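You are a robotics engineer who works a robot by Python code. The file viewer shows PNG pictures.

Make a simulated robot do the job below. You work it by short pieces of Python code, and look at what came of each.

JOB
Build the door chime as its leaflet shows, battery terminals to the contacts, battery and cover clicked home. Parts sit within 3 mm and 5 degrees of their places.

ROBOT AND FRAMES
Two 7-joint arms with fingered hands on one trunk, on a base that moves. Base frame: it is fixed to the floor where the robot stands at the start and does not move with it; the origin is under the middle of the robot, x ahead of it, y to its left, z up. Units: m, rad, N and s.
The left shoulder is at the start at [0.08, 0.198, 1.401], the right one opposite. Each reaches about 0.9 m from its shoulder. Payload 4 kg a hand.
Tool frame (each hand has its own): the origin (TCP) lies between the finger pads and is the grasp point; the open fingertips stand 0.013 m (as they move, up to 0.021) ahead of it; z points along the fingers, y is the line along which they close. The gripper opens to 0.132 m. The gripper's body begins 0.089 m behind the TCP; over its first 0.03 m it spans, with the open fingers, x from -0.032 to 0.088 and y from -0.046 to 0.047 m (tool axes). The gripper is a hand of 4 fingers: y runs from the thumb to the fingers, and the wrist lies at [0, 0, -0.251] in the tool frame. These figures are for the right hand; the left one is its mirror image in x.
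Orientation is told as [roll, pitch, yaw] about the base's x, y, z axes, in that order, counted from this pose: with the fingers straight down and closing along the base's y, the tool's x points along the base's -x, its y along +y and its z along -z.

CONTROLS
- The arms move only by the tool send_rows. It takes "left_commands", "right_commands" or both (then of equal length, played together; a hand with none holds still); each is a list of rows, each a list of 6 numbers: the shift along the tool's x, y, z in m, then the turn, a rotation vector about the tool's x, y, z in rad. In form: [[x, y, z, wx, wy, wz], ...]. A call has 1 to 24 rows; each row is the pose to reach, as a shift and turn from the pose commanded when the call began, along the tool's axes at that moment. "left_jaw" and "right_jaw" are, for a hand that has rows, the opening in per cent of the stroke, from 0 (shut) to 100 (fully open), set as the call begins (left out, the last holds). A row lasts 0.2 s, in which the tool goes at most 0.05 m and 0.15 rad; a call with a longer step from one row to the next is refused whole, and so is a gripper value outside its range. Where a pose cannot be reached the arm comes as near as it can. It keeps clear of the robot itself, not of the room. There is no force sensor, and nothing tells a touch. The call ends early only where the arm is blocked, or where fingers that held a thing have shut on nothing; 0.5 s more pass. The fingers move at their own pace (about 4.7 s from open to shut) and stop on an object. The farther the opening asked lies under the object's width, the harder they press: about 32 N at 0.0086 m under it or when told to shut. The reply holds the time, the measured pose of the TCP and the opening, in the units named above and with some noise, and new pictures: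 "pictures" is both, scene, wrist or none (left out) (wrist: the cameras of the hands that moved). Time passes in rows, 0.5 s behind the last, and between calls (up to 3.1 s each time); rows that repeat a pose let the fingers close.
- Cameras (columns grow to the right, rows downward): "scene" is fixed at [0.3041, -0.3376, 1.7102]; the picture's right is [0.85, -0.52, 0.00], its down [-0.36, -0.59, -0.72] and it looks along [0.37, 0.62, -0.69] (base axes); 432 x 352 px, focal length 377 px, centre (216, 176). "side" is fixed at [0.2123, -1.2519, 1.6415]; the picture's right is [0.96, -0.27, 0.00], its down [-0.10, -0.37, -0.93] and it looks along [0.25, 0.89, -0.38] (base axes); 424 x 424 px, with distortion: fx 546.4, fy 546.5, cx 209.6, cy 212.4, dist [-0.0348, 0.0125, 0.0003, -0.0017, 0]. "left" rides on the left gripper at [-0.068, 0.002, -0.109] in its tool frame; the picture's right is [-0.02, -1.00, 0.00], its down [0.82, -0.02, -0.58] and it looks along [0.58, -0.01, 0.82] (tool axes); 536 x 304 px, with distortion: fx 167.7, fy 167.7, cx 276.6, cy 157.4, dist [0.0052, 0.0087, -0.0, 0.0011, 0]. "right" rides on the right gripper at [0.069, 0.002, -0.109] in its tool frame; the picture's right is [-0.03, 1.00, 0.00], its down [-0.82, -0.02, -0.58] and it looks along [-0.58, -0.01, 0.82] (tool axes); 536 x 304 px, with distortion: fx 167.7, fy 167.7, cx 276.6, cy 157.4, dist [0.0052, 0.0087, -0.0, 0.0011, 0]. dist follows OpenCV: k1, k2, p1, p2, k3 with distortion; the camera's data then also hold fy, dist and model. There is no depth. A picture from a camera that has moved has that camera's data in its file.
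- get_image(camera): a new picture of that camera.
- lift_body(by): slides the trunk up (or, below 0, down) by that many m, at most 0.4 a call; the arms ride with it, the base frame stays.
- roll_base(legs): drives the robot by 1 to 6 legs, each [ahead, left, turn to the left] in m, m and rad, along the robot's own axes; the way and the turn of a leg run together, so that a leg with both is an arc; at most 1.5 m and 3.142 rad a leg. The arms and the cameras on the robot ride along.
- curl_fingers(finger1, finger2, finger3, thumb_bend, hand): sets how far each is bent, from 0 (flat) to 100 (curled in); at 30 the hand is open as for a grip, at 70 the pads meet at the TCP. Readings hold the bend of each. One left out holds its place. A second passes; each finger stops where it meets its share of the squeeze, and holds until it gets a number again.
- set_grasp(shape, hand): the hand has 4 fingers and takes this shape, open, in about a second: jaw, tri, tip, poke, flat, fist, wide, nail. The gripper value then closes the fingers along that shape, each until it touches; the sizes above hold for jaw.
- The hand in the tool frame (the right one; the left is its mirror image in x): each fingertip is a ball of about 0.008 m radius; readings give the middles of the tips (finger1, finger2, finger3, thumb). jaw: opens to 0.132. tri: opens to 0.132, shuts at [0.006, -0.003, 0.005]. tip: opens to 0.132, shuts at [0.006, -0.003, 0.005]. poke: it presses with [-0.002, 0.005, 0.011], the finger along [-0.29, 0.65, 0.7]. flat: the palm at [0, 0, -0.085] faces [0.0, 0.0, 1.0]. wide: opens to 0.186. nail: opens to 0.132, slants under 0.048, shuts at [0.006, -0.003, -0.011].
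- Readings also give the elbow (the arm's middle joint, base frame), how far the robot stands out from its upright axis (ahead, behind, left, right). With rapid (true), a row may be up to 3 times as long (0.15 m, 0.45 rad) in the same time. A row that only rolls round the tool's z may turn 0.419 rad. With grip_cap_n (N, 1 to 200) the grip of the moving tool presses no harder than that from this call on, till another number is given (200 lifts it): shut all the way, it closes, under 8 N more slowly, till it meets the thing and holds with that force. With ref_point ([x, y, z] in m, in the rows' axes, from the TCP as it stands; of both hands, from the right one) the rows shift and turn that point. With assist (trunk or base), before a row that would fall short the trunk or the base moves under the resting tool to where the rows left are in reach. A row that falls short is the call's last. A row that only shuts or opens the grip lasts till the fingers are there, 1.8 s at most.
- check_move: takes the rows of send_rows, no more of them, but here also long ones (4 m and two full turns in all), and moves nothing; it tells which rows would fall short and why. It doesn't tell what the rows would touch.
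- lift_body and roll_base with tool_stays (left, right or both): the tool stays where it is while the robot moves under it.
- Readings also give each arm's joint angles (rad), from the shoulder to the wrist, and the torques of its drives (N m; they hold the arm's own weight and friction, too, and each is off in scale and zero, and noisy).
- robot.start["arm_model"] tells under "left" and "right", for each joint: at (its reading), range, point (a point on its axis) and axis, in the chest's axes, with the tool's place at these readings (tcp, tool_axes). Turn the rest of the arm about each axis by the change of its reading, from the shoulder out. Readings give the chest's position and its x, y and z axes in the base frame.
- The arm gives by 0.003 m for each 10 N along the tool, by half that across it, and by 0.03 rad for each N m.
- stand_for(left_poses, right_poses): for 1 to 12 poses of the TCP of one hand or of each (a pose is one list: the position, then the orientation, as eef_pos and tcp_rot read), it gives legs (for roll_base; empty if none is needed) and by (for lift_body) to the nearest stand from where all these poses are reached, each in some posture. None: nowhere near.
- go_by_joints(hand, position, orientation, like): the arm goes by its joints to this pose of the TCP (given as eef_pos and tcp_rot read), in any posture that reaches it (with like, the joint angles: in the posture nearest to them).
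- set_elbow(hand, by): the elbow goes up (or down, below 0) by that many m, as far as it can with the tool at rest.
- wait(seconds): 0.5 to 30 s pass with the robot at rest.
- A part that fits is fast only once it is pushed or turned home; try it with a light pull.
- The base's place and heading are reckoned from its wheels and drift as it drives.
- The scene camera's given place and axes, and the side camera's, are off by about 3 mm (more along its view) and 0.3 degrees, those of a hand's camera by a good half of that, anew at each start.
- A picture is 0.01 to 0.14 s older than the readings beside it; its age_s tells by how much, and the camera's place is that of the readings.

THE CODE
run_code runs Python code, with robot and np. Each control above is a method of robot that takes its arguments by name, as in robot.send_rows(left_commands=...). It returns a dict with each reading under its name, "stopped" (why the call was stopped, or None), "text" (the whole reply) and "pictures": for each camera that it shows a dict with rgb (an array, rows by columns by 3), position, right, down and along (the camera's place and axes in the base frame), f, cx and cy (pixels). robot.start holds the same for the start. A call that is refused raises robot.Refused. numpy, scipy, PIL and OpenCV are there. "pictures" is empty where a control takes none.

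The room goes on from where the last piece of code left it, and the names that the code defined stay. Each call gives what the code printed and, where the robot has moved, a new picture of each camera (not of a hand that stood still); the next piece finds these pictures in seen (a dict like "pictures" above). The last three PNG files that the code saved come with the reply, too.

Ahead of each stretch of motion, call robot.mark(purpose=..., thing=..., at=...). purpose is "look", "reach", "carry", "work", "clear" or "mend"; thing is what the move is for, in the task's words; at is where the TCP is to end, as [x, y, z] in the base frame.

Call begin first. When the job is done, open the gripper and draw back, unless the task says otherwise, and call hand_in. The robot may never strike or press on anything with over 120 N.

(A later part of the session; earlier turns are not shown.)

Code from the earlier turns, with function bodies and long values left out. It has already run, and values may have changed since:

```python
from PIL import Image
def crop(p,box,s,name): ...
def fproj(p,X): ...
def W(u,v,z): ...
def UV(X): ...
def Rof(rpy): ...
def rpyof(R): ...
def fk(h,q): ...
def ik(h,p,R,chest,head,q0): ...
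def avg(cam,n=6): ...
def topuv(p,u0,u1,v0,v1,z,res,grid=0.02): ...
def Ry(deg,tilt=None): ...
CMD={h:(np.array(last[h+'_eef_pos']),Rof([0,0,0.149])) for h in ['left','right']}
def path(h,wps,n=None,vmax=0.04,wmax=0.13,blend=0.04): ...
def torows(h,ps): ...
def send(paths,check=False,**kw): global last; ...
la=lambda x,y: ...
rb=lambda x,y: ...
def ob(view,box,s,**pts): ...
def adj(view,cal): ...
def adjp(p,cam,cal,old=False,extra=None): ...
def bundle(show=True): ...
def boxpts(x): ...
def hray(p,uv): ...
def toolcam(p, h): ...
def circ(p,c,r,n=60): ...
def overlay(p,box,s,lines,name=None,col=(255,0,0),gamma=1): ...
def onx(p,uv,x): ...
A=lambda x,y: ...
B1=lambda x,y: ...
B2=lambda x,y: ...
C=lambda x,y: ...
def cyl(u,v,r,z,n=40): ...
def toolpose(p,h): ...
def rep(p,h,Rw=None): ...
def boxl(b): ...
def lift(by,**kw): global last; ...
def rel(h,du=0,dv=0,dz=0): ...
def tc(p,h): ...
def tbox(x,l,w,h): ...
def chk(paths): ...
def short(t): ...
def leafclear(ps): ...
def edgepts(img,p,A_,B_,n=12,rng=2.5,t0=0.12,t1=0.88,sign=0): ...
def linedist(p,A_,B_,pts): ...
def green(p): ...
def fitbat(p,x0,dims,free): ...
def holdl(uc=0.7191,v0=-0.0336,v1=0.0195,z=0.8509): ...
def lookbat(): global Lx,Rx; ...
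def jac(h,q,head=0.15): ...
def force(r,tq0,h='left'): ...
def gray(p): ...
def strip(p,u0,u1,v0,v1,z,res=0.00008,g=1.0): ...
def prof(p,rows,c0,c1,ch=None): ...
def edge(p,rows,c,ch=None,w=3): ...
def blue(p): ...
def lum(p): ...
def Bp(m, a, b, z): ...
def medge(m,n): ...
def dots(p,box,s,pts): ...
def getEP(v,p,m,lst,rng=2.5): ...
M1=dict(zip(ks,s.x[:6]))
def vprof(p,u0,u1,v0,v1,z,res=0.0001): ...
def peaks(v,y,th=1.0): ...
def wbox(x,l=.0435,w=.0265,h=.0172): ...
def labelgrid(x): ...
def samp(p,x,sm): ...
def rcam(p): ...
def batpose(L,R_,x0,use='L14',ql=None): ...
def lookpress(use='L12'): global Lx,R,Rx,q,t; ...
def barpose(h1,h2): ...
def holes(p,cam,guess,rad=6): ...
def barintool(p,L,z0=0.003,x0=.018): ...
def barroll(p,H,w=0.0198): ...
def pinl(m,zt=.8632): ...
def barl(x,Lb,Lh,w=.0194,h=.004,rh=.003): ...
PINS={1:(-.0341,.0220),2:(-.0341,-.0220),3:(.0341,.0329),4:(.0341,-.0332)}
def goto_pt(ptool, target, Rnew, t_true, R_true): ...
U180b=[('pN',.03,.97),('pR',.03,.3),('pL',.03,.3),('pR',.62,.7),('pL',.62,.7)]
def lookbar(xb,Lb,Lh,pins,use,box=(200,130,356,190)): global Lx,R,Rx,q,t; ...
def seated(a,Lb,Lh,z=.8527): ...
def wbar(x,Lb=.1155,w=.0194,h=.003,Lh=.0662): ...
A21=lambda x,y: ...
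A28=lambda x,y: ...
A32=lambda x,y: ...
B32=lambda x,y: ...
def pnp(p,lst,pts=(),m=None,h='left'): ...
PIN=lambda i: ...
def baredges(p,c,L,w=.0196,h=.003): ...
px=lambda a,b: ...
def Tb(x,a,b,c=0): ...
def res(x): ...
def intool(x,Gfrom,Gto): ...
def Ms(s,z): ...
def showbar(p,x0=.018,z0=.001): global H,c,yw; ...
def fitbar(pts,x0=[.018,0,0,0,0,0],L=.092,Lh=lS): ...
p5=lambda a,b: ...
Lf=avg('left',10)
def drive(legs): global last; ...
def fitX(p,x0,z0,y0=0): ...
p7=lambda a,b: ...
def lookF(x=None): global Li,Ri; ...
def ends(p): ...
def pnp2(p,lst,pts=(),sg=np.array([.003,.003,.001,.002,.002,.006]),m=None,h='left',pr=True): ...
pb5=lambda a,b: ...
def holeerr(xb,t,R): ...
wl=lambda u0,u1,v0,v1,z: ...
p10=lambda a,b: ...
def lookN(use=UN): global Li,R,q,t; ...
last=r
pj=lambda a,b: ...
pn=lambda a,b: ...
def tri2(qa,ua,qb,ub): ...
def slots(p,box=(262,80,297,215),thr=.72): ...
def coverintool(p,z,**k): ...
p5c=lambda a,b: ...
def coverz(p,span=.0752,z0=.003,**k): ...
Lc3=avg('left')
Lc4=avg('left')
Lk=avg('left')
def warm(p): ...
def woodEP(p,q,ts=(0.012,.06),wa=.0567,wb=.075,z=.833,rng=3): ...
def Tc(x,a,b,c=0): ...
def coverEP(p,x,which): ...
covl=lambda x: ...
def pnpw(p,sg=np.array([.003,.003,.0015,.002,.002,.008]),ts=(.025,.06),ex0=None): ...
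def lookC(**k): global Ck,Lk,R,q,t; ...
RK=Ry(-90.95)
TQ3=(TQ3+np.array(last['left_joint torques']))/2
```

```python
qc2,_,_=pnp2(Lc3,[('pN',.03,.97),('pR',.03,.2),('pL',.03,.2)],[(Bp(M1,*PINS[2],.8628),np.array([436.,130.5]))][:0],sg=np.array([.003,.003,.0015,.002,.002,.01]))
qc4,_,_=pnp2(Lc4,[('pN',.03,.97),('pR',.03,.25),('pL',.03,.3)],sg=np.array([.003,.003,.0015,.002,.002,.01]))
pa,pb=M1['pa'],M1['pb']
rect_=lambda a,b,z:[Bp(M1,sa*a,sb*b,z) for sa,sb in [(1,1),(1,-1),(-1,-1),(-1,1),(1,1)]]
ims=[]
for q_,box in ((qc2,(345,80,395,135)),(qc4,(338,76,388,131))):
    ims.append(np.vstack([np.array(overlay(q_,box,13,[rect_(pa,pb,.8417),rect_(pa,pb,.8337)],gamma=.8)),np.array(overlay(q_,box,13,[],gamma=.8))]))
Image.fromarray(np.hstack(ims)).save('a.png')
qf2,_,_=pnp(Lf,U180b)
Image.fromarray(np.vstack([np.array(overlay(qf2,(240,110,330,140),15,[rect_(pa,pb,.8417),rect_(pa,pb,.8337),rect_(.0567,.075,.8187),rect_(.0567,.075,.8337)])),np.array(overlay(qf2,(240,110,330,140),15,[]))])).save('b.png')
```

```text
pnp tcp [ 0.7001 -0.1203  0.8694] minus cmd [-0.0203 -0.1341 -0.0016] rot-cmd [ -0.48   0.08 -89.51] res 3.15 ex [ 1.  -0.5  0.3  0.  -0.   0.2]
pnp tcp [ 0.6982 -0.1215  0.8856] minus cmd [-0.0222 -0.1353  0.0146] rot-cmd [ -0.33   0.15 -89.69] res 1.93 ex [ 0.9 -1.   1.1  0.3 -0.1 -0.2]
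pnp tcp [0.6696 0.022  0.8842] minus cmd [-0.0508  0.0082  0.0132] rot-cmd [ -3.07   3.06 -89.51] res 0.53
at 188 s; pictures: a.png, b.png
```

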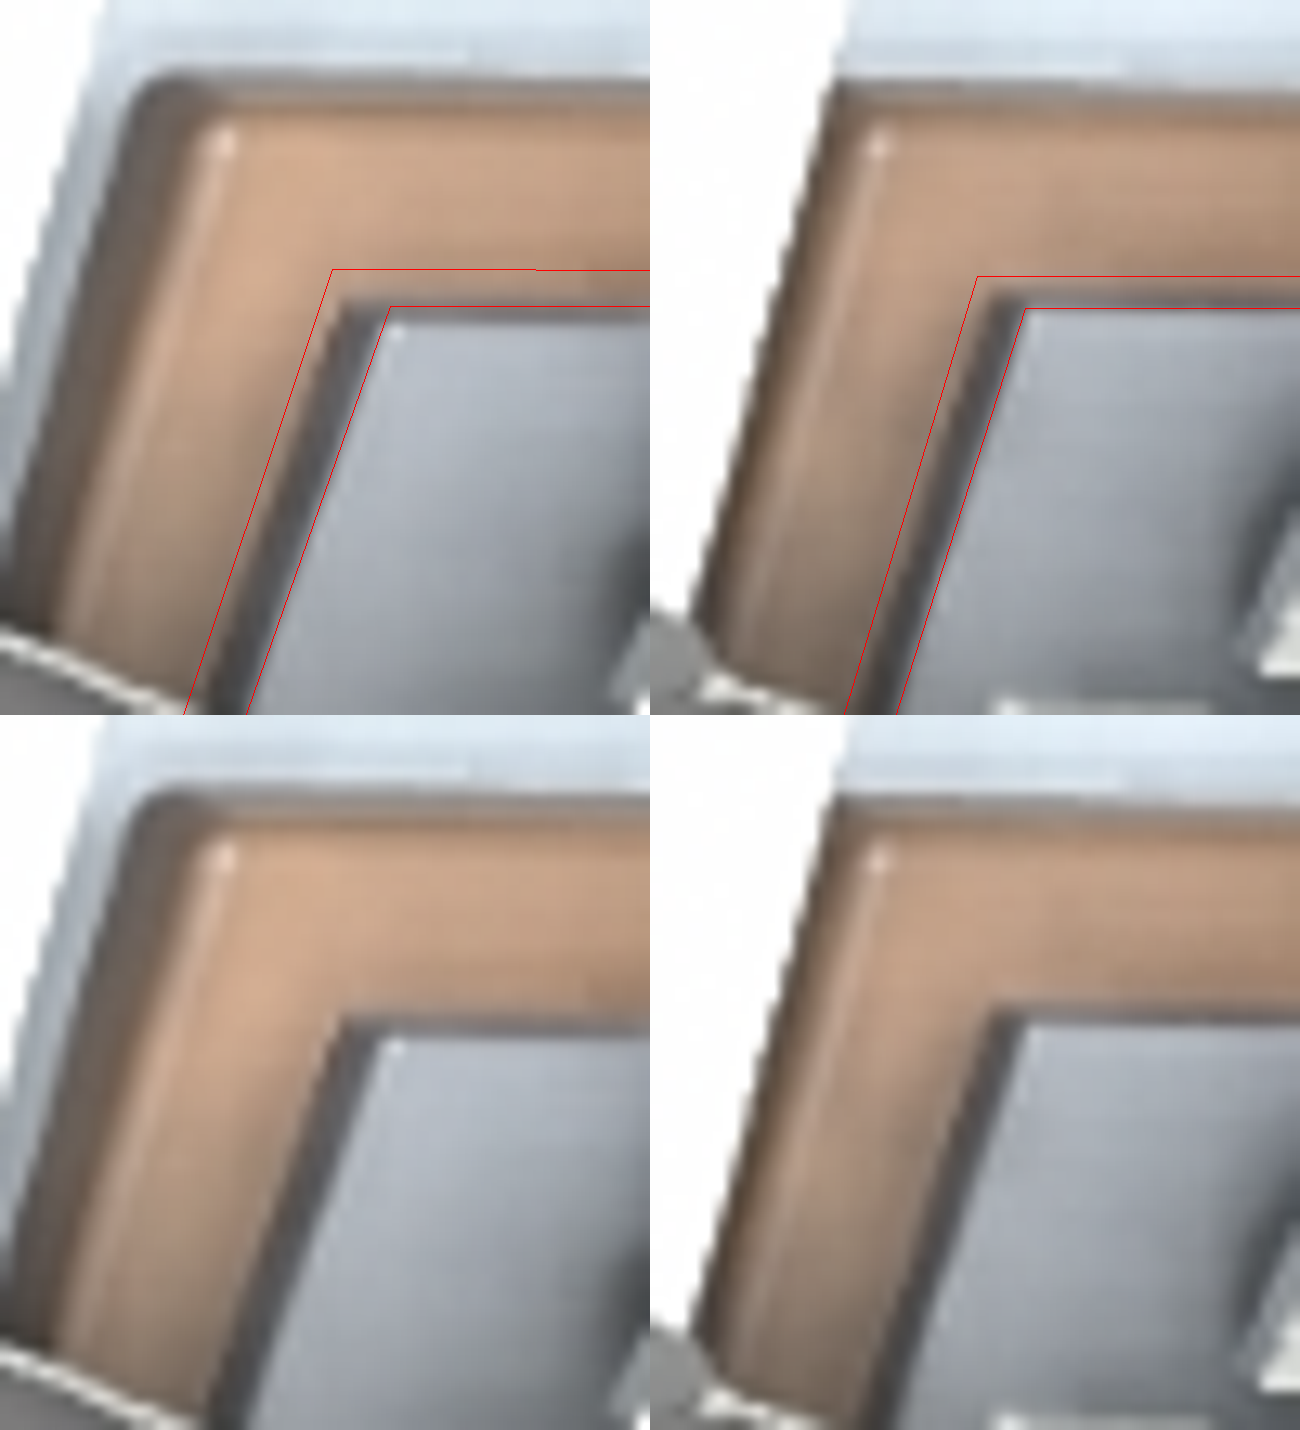

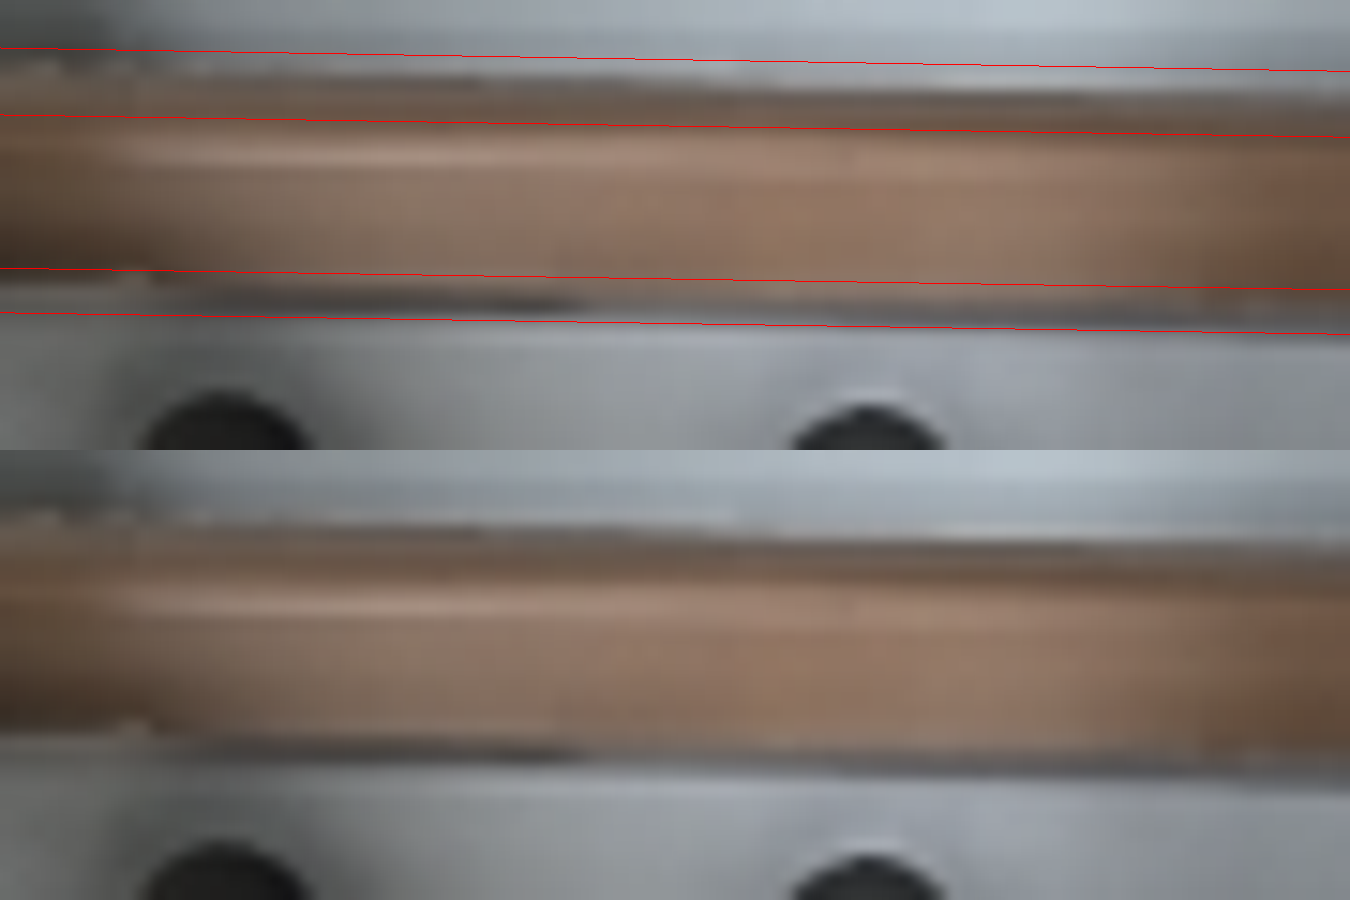

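```python
Ck2=Ck;Lk2=Lk
r=send({'left':path('left',[(rel('left',0,0,.0145),RK)],n=4)})
lookC()
```

```text
left cmd [0.7204 0.0138 0.8855] meas [0.7179 0.0123 0.8841] bycam [0.7177 0.0107 0.8857] rot err [ 0.001  0.002 -0.001] w 0.0293
  q [-0.438, 0.0, 1.164, 0.611, 0.791, -2.22, 1.215] tq [-0.02, 14.23, 14.5, 6.97, -0.09, -0.05, 0.07] bend [63.0, 63.0, 62.0, 61.0] 
  tips [[-0.0179, 0.0198, 0.0049], [0.0184, 0.0206, 0.0054], [0.0168, -0.0227, 0.0044], [-0.0185, -0.0215, 0.0037]]
stopped None clock 189.0 chest [0.2049, 0.0467, 1.3118]
["left joints allow a turn about the tool's z of: [4.538, -1.92]"]
F [ 0.74 -0.07 -2.15 -0.08 -0.02 -0.08]
tcp [0.7199 0.0153 0.8864] minus cmd [-0.0005  0.0015  0.0009] rot-cmd [ 0.01 -0.04  0.59] res 0.32 ex [ 0.8 -0.  -0.1 -0.  -0.1 -0. ]
cover bottom centre - plate [-0.0002 -0.0003  0.8371] yaw err 0.1 corner z [0.8371, 0.8371, 0.837, 0.8371]
12 centre [ 0.0066 -0.0009  0.005 ] yaw -0.49 span 0.0752 steps [6.8 6.8 7.  6.9 6.7 7.  6.6 6.8 6.9 6.9 6.8]
at 189 s; pictures: scene, right, side, a.png, c.png
```

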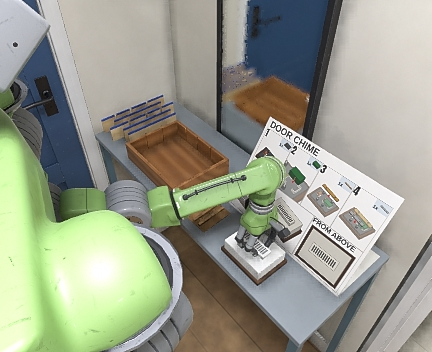

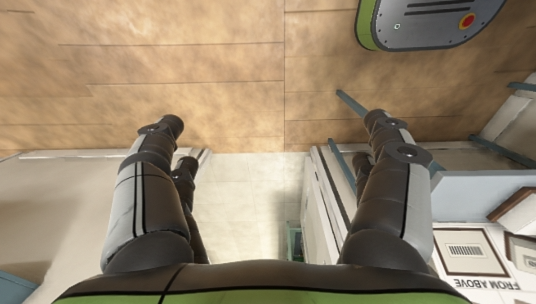

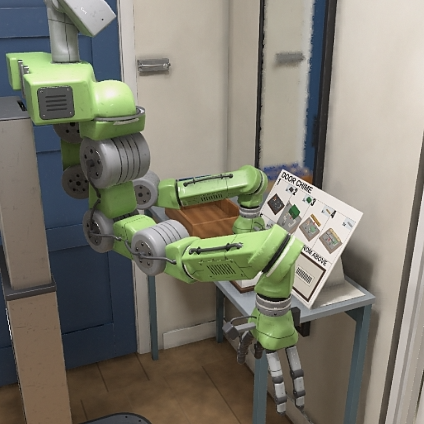

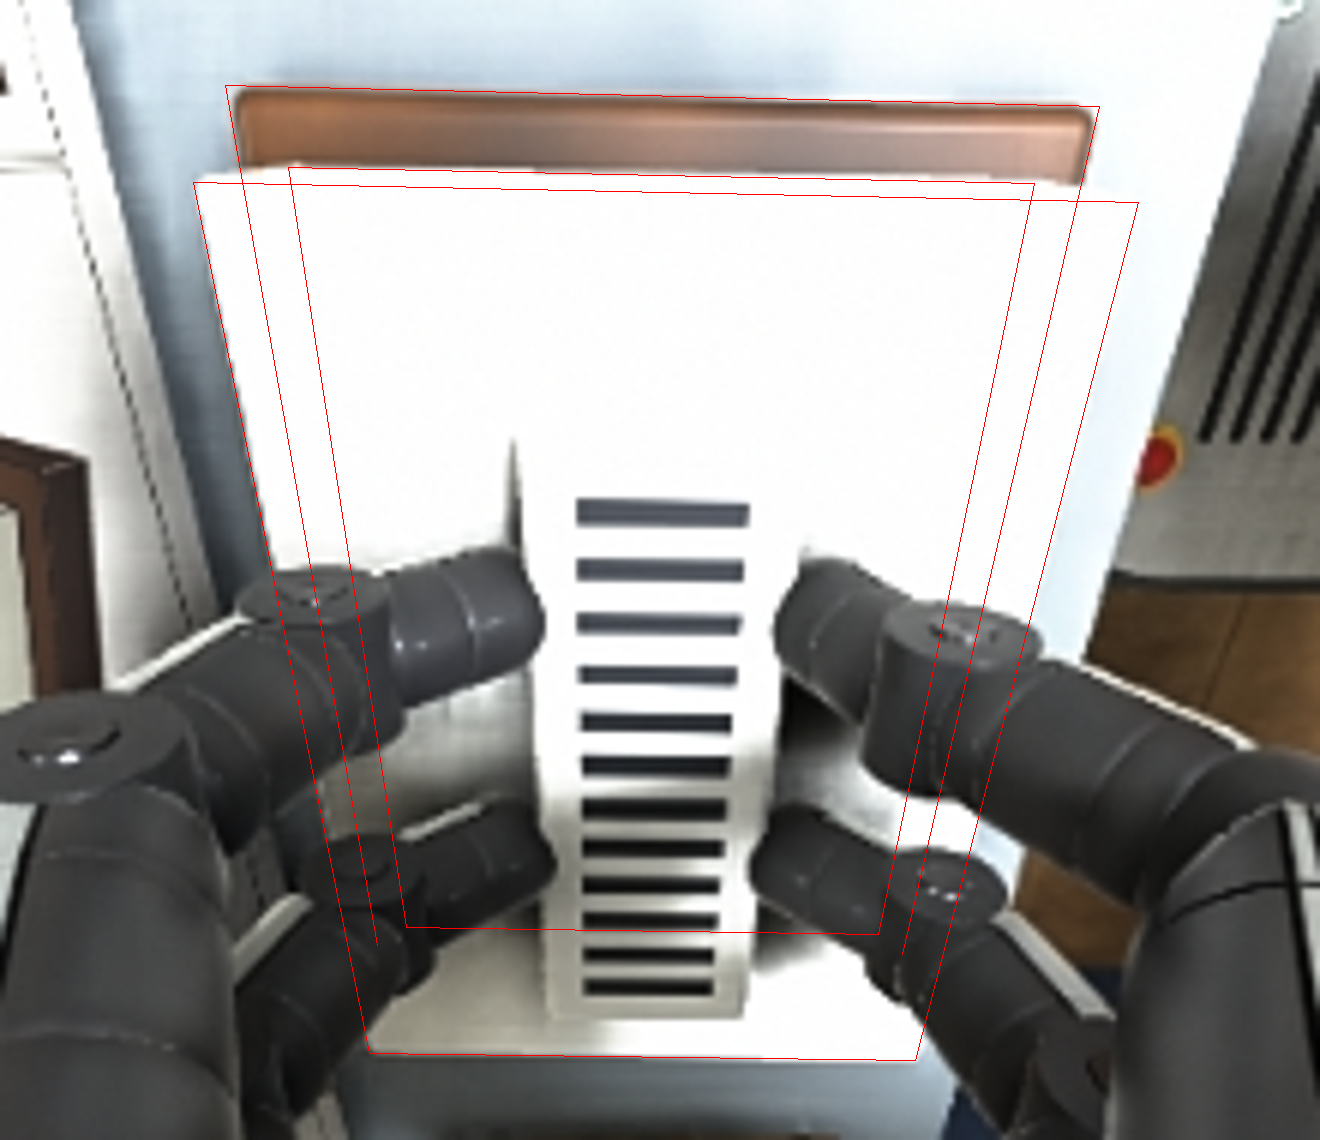

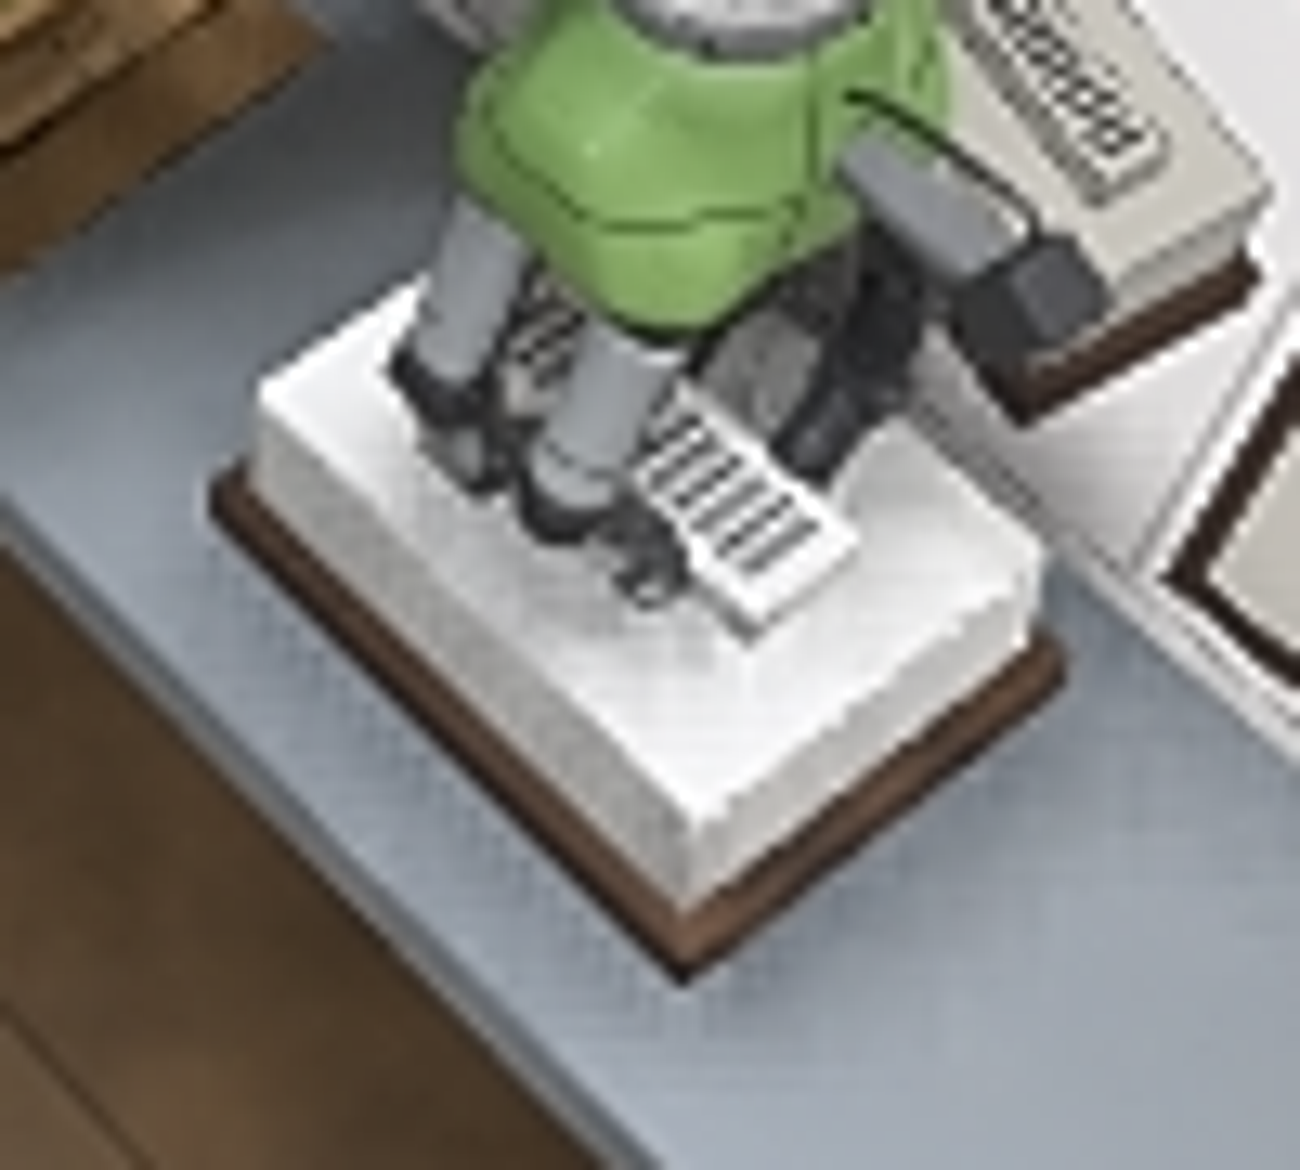

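```python
Ck3=Ck;Lk3=Lk
r=send({'left':path('left',[(rel('left',0,0,.0045),RK)],n=2)})
lookC()
Image.fromarray(np.hstack([np.array(overlay(p,(215,235,295,292),9,[])) for p in (Ck3,Ck)])).save('b.png')
```

```text
left cmd [0.7204 0.0138 0.89  ] meas [0.719  0.0121 0.8883] bycam [0.7198 0.0124 0.8886] rot err [ 0.001  0.002 -0.001] w 0.0292
  q [-0.436, -0.003, 1.175, 0.609, 0.798, -2.231, 1.218] tq [-0.14, 17.33, 16.16, 8.95, -0.06, 0.06, 0.04] bend [63.0, 63.0, 62.0, 61.0] 
  tips [[-0.0179, 0.0198, 0.0049], [0.0184, 0.0206, 0.0054], [0.0168, -0.0227, 0.0044], [-0.0185, -0.0215, 0.0037]]
stopped None clock 189.9 chest [0.2073, 0.0477, 1.3119]
["left joints allow a turn about the tool's z of: [4.538, -1.92]"]
F [-0.04  0.41 -6.94 -0.1  -0.03 -0.05]
tcp [0.72   0.0152 0.8868] minus cmd [-0.0004  0.0014 -0.0032] rot-cmd [0.04 0.02 0.76] res 0.29 ex [ 0.4 -0.7 -1.8 -0.1 -0.   0.3]
cover bottom centre - plate [-0.0002 -0.0004  0.8375] yaw err 0.27 corner z [0.8375, 0.8376, 0.8375, 0.8374]
12 centre [ 0.0065 -0.0007  0.0052] yaw -0.29 span 0.0752 steps [6.8 6.8 7.  6.8 6.8 7.  6.6 6.9 6.8 6.9 6.7]
at 190 s; pictures: scene, left, side, a.png, c.png, b.png
```

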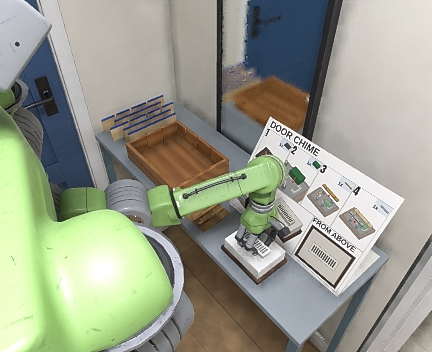

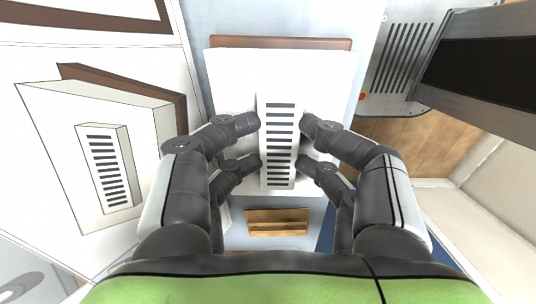

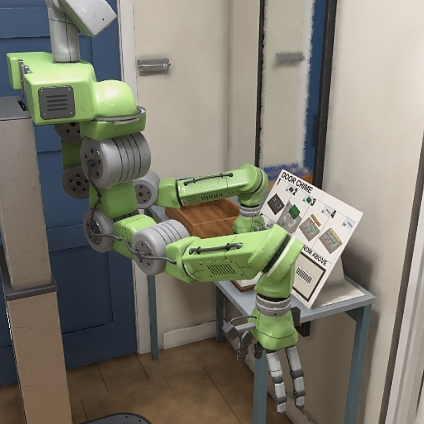

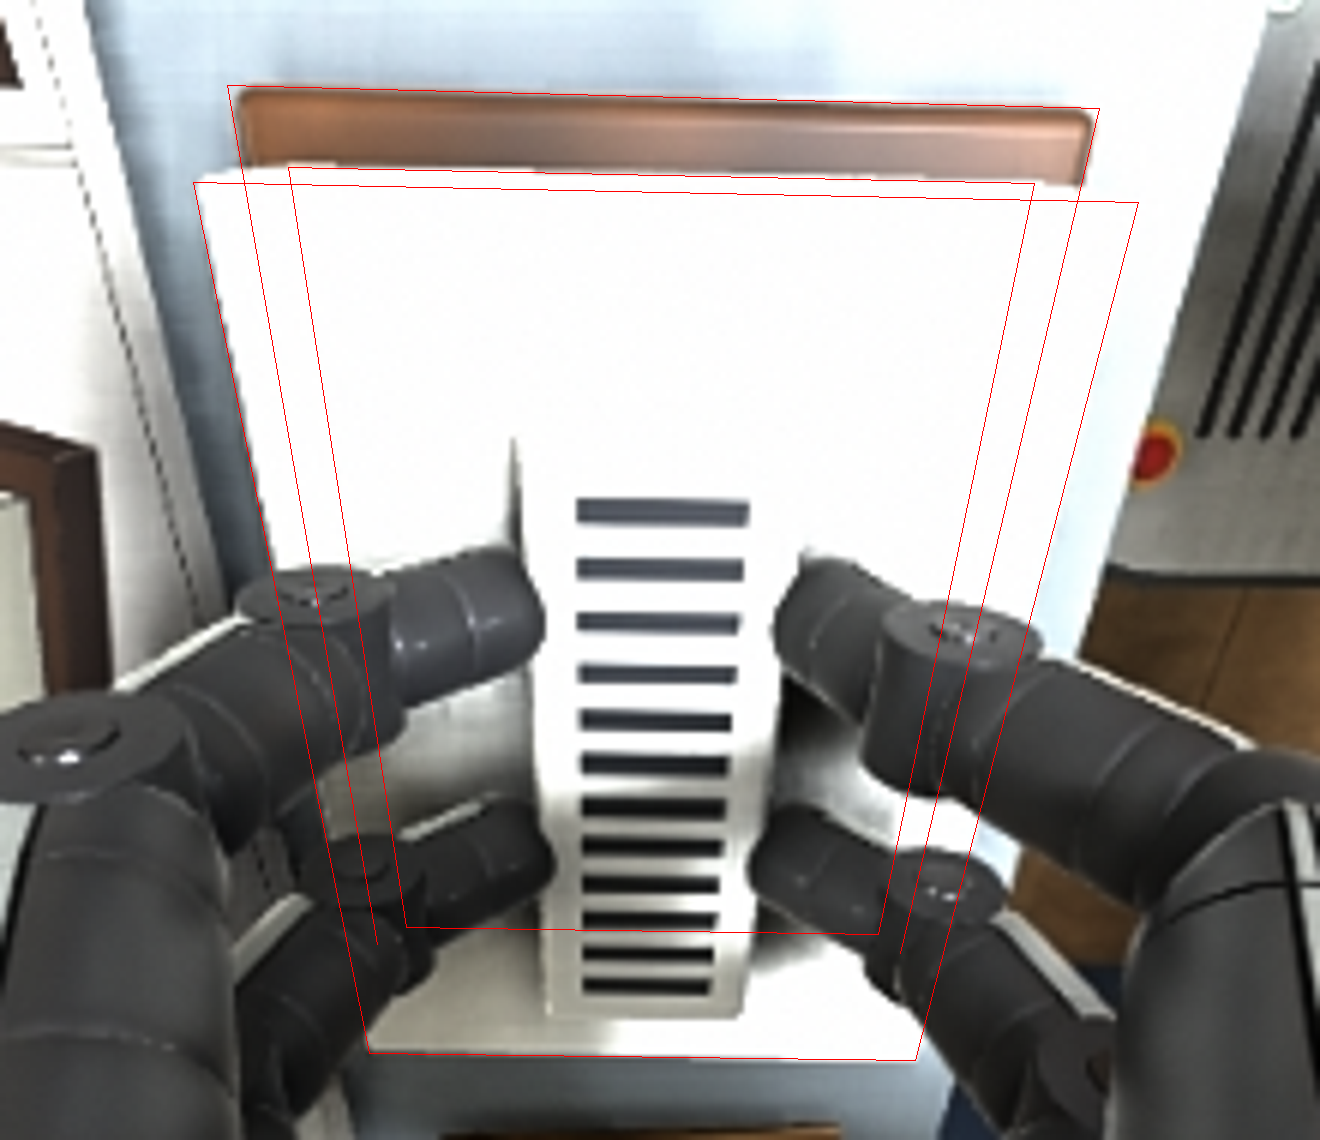

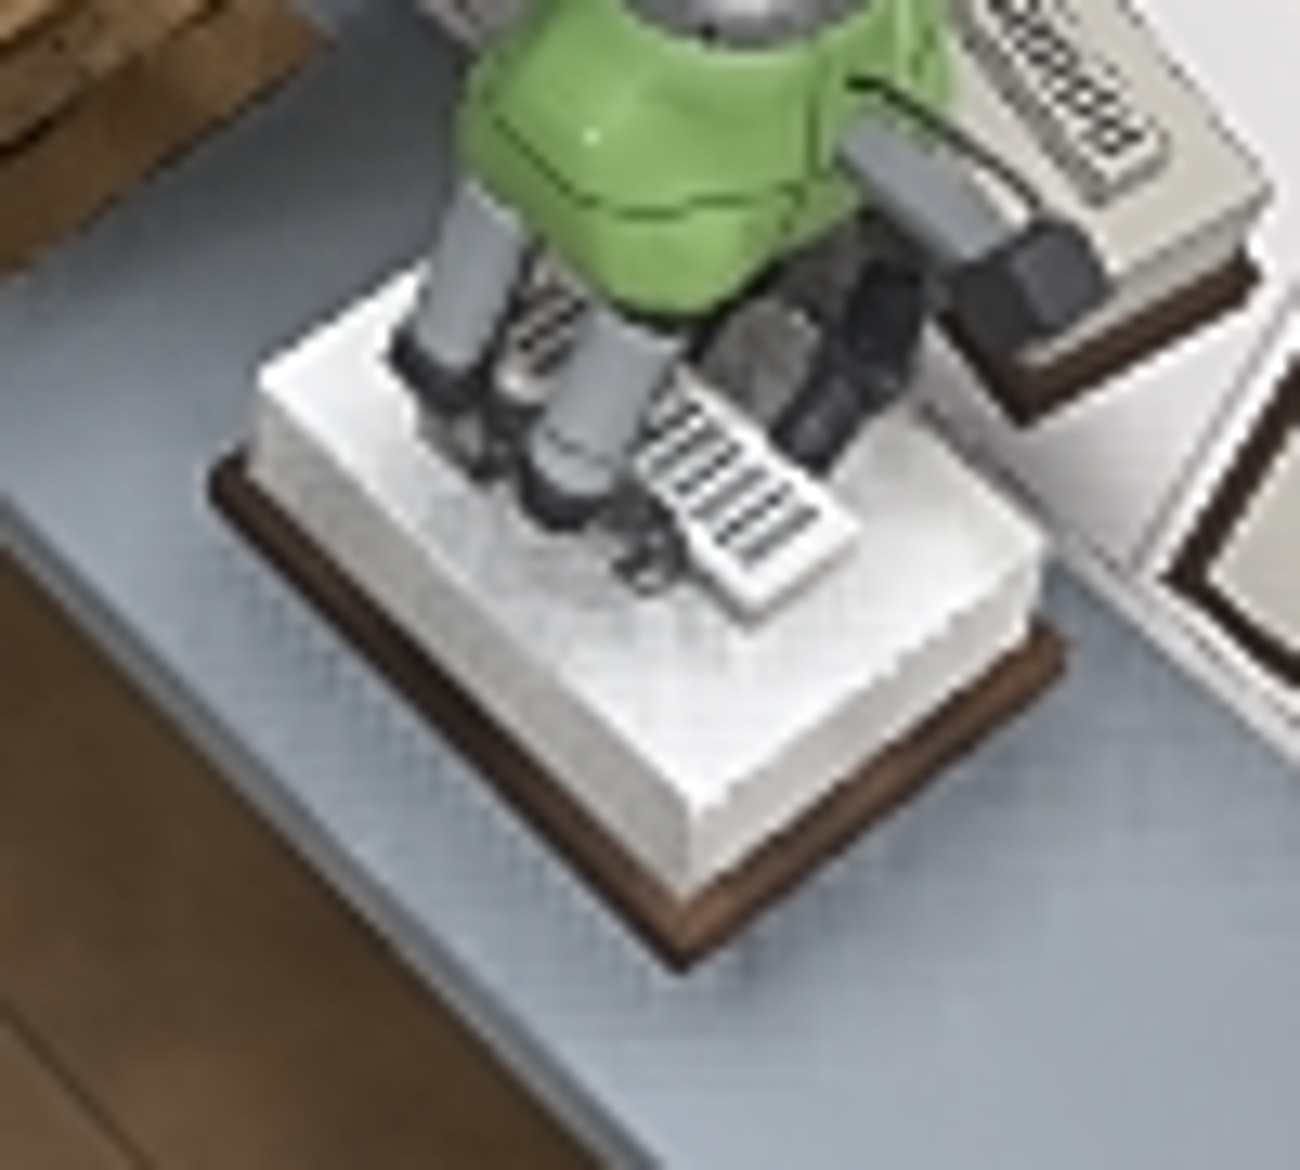

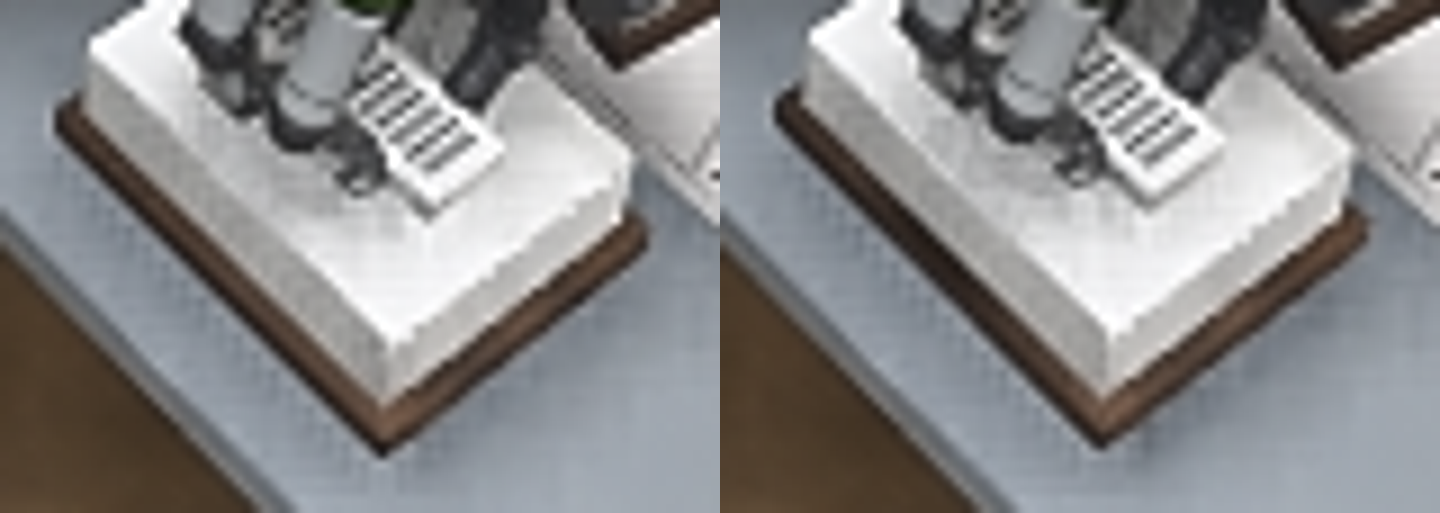

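```python
r=send({'left':path('left',[(rel('left',0,0,-.0075),RK)],n=3)});print(force(r,TQ3))
robot.mark(purpose='clear',thing='cover',at=W(.55,.06,.98).tolist())
r=send({'left':[CMD['left']]},left_jaw=40)
lookC()
```

```text
left cmd [0.7204 0.0138 0.8825] meas [0.7205 0.0121 0.8859] bycam [0.7208 0.0116 0.8869] rot err [ 0.002 -0.001  0.001] w 0.0292
  q [-0.436, 0.003, 1.161, 0.609, 0.787, -2.215, 1.208] tq [0.03, 14.95, 13.85, 7.0, 0.05, 0.38, 0.01] bend [63.0, 63.0, 62.0, 61.0] 
  tips [[-0.0179, 0.0198, 0.0049], [0.0184, 0.0206, 0.0054], [0.0168, -0.0227, 0.0044], [-0.0185, -0.0215, 0.0037]]
stopped None clock 190.8 chest [0.2052, 0.0477, 1.3121]
["left joints allow a turn about the tool's z of: [4.538, -1.92]"]
[-1.6   1.28 -0.23 -0.04 -0.07 -0.03]
left cmd [0.7204 0.0138 0.8825] meas [0.7206 0.012  0.8862] bycam [0.7208 0.0115 0.8872] rot err [ 0.002 -0.001  0.001] w 0.0583
  q [-0.436, 0.002, 1.162, 0.611, 0.787, -2.215, 1.208] tq [0.41, 11.98, 11.07, 5.1, 0.06, -0.05, 0.05] bend [51.0, 51.0, 51.0, 54.0] 
  tips [[-0.0175, 0.04, 0.0049], [0.0179, 0.0402, 0.0046], [0.0185, -0.0385, 0.0048], [-0.0179, -0.0335, 0.0051]]
stopped None clock 192.5 chest [0.2054, 0.0473, 1.312]
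["left joints allow a turn about the tool's z of: [4.538, -1.92]"]
F [ 0.9  -0.13  3.81  0.01 -0.11 -0.06]
tcp [0.72   0.0152 0.8867] minus cmd [-0.0004  0.0014  0.0042] rot-cmd [ 0.08 -0.21  0.74] res 0.26 ex [-0.1 -0.5 -0.9 -0.1  0.   0.4]
cover bottom centre - plate [-0.     -0.0004  0.8374] yaw err 0.25 corner z [0.8376, 0.8373, 0.8371, 0.8374]
12 centre [ 0.0068 -0.0009  0.0054] yaw -0.4 span 0.0751 steps [6.8 6.8 7.  6.9 6.7 7.  6.6 6.9 6.8 6.9 6.7]
at 193 s; pictures: scene, left, side, a.png, c.png
```

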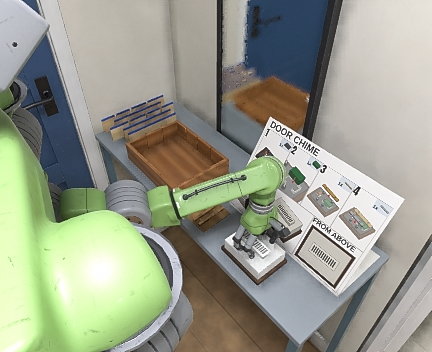

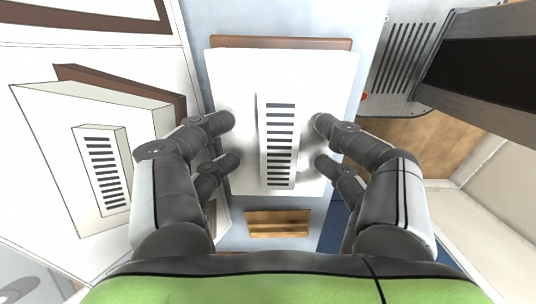

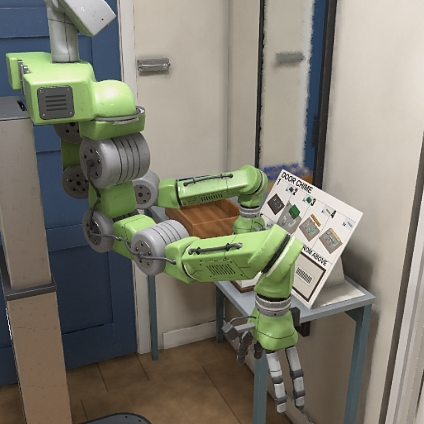

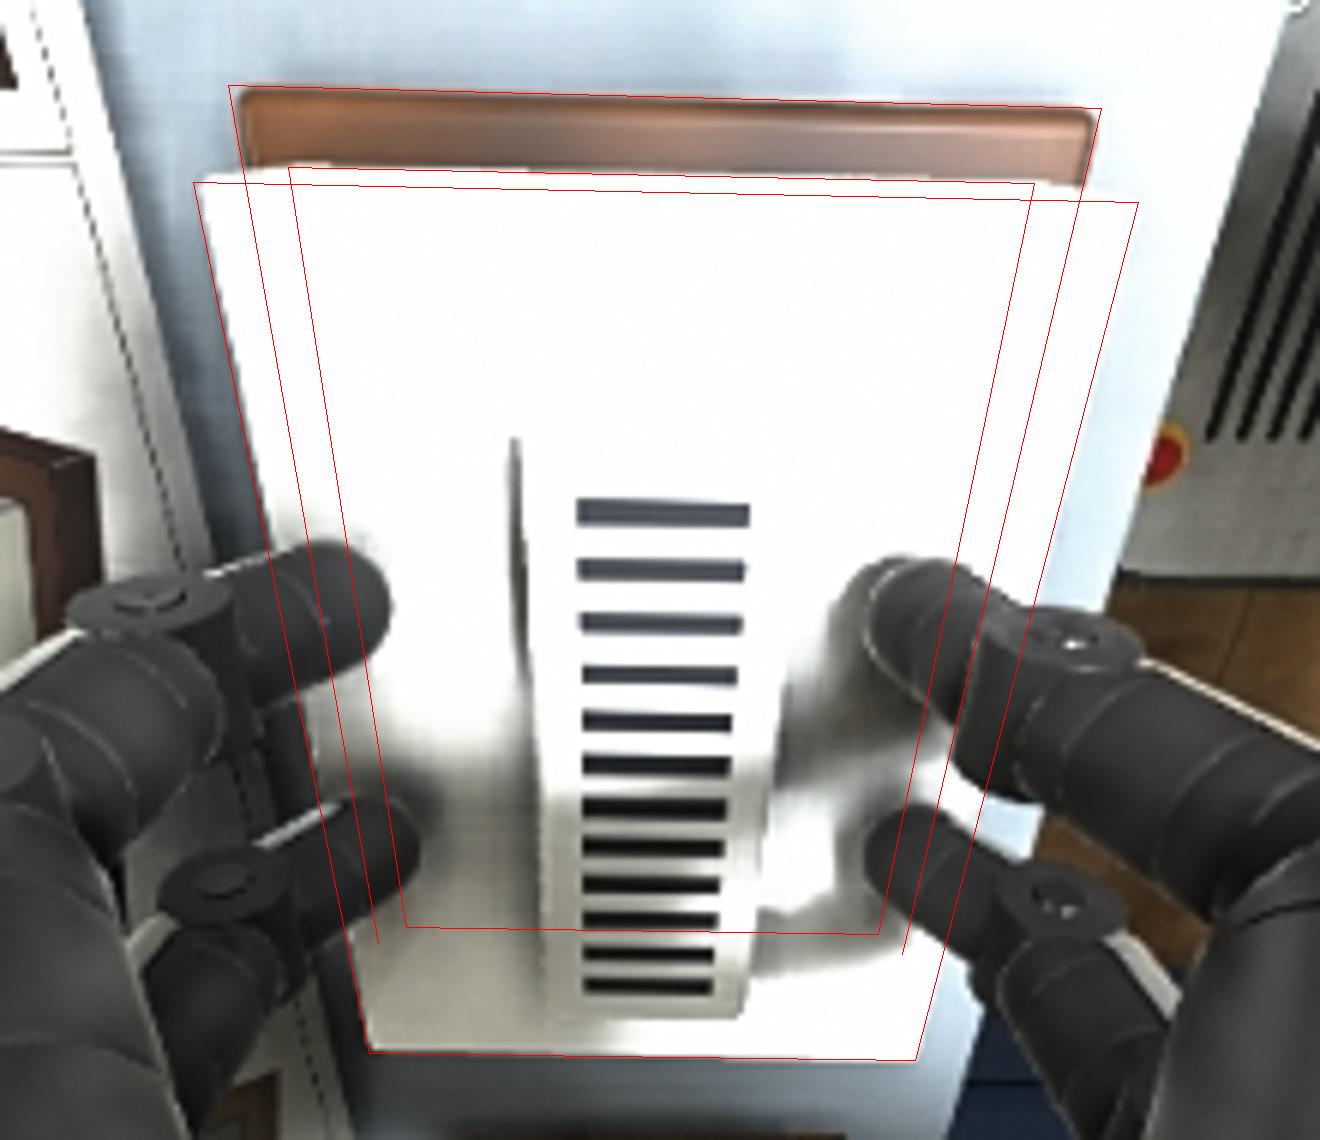

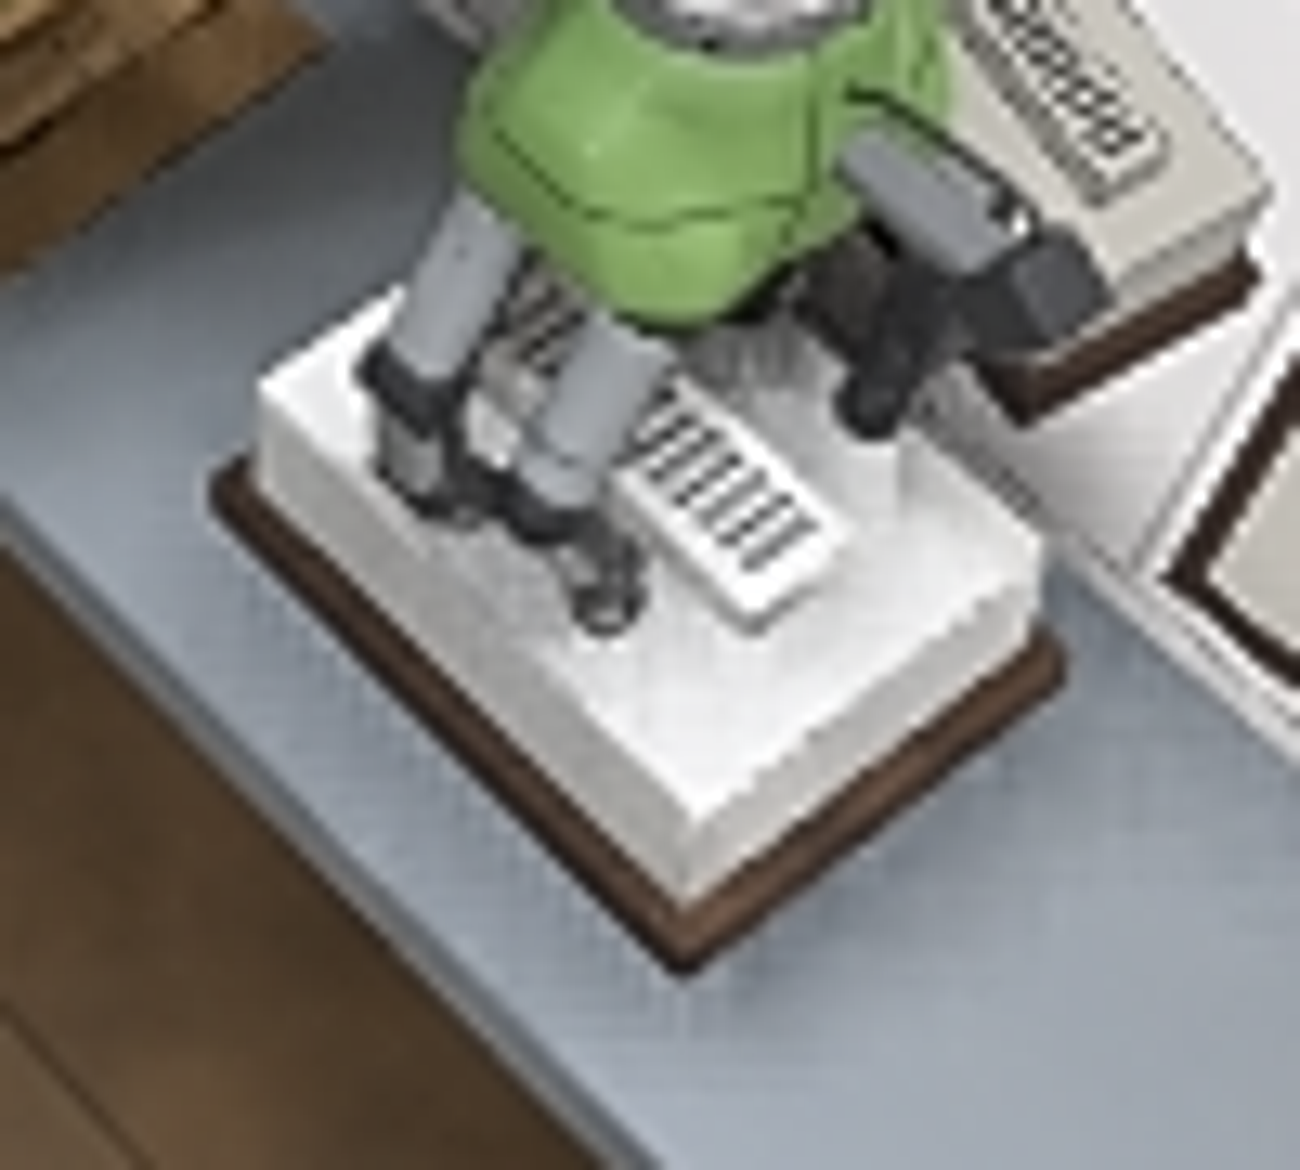

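```python
robot.mark(purpose="clear", thing="cover", at=[float(x) for x in W(.55,.06,.98)])
r=send({'left':path('left',[(rel('left',0,0,.05),None),(W(.55,.06,.98),None)],blend=.02)})
crop(avg('scene',10),(205,210,305,300),13,'c.png')
```

```text
left cmd [0.55 0.06 0.98] meas [0.5695 0.0519 0.9778] bycam [0.5701 0.0505 0.9782] rot err [ 0.002 -0.003  0.001] w 0.0533
  q [-0.525, -0.768, 1.676, 1.161, 1.311, -2.876, 1.82] tq [-0.2, 5.48, 11.9, 5.93, -0.07, 0.06, 0.03] bend [54.0, 54.0, 54.0, 54.0] 
  tips [[-0.0181, 0.0351, 0.0048], [0.0185, 0.035, 0.0056], [0.0184, -0.0346, 0.0047], [-0.0179, -0.0335, 0.0051]]
stopped None clock 194.4 chest [0.2043, 0.0483, 1.3112]
['left hand out of reach, approached as far as the arm can: row 7 (row 7: joint 3, 6 at its end (1 is at the shoulder); short by 0.011 m and 0.0 rad)', "left joints allow a turn about the tool's z of: [4.712, -1.222]"]
at 194 s; pictures: scene, left, side, c.png
```

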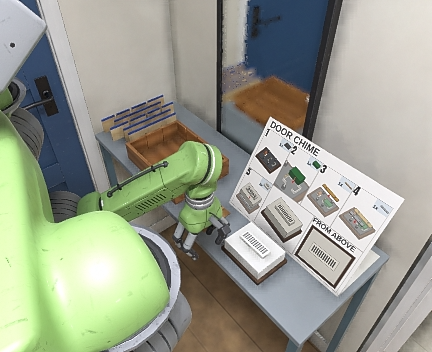

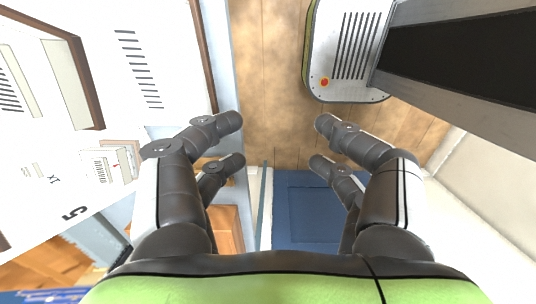

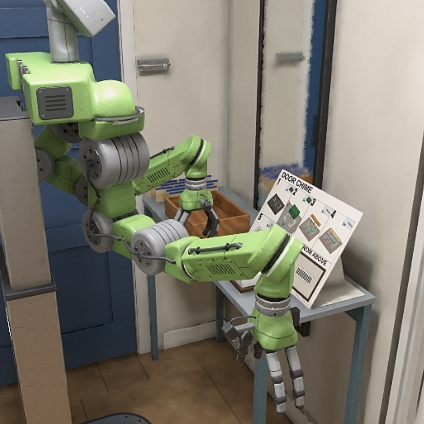

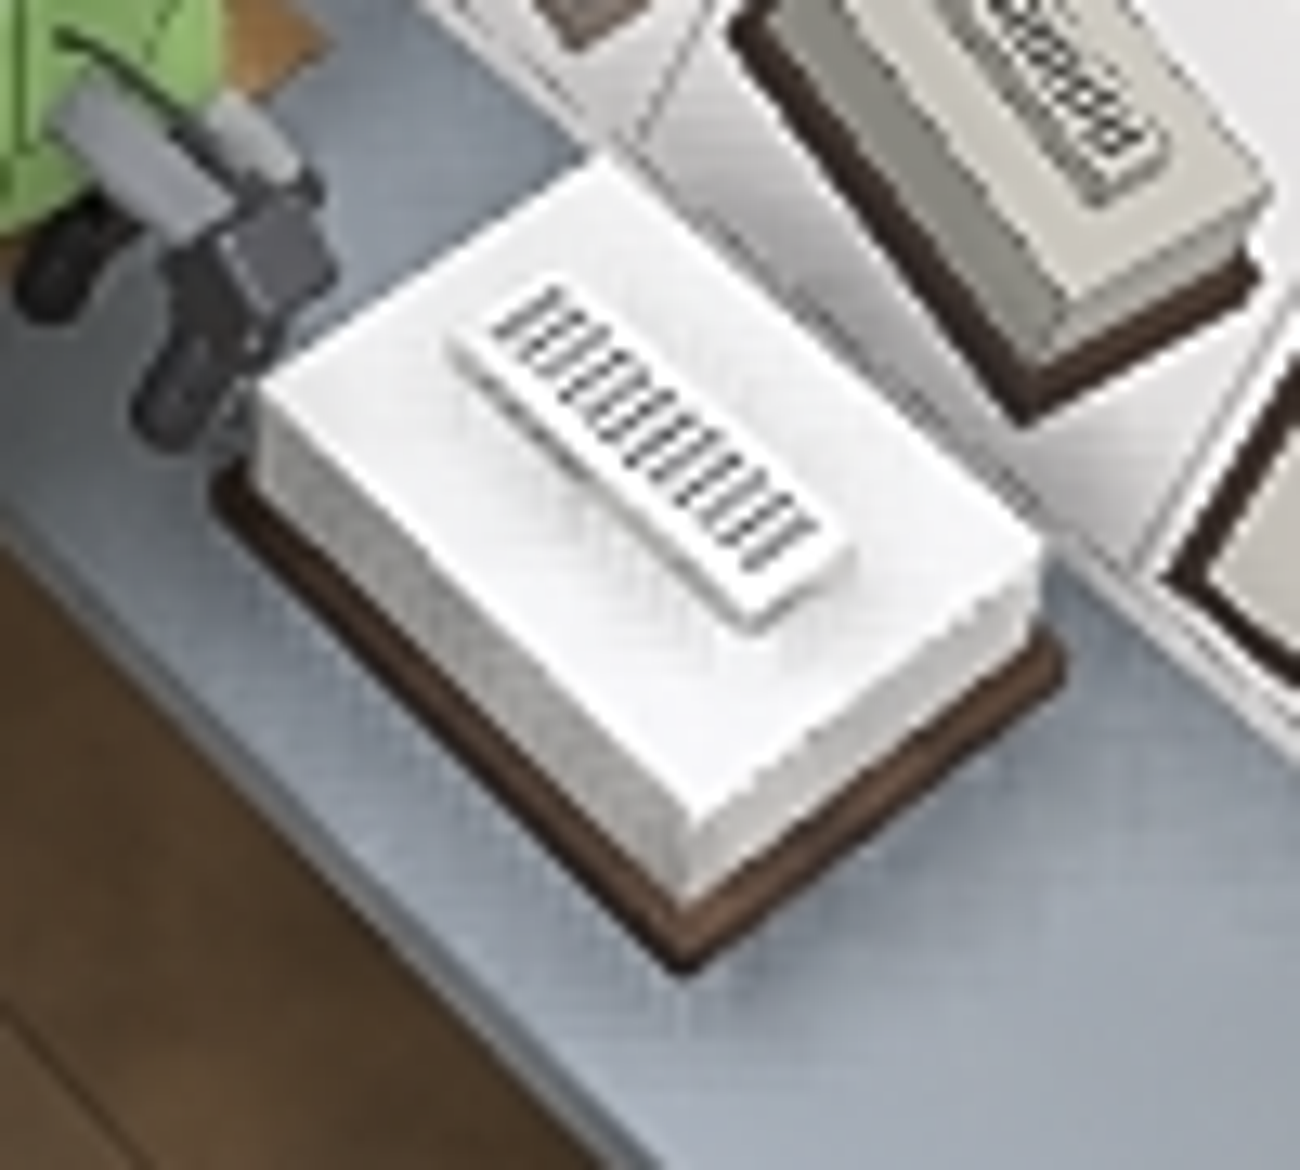

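Request:
hand_in()

```text
Handed in.
```

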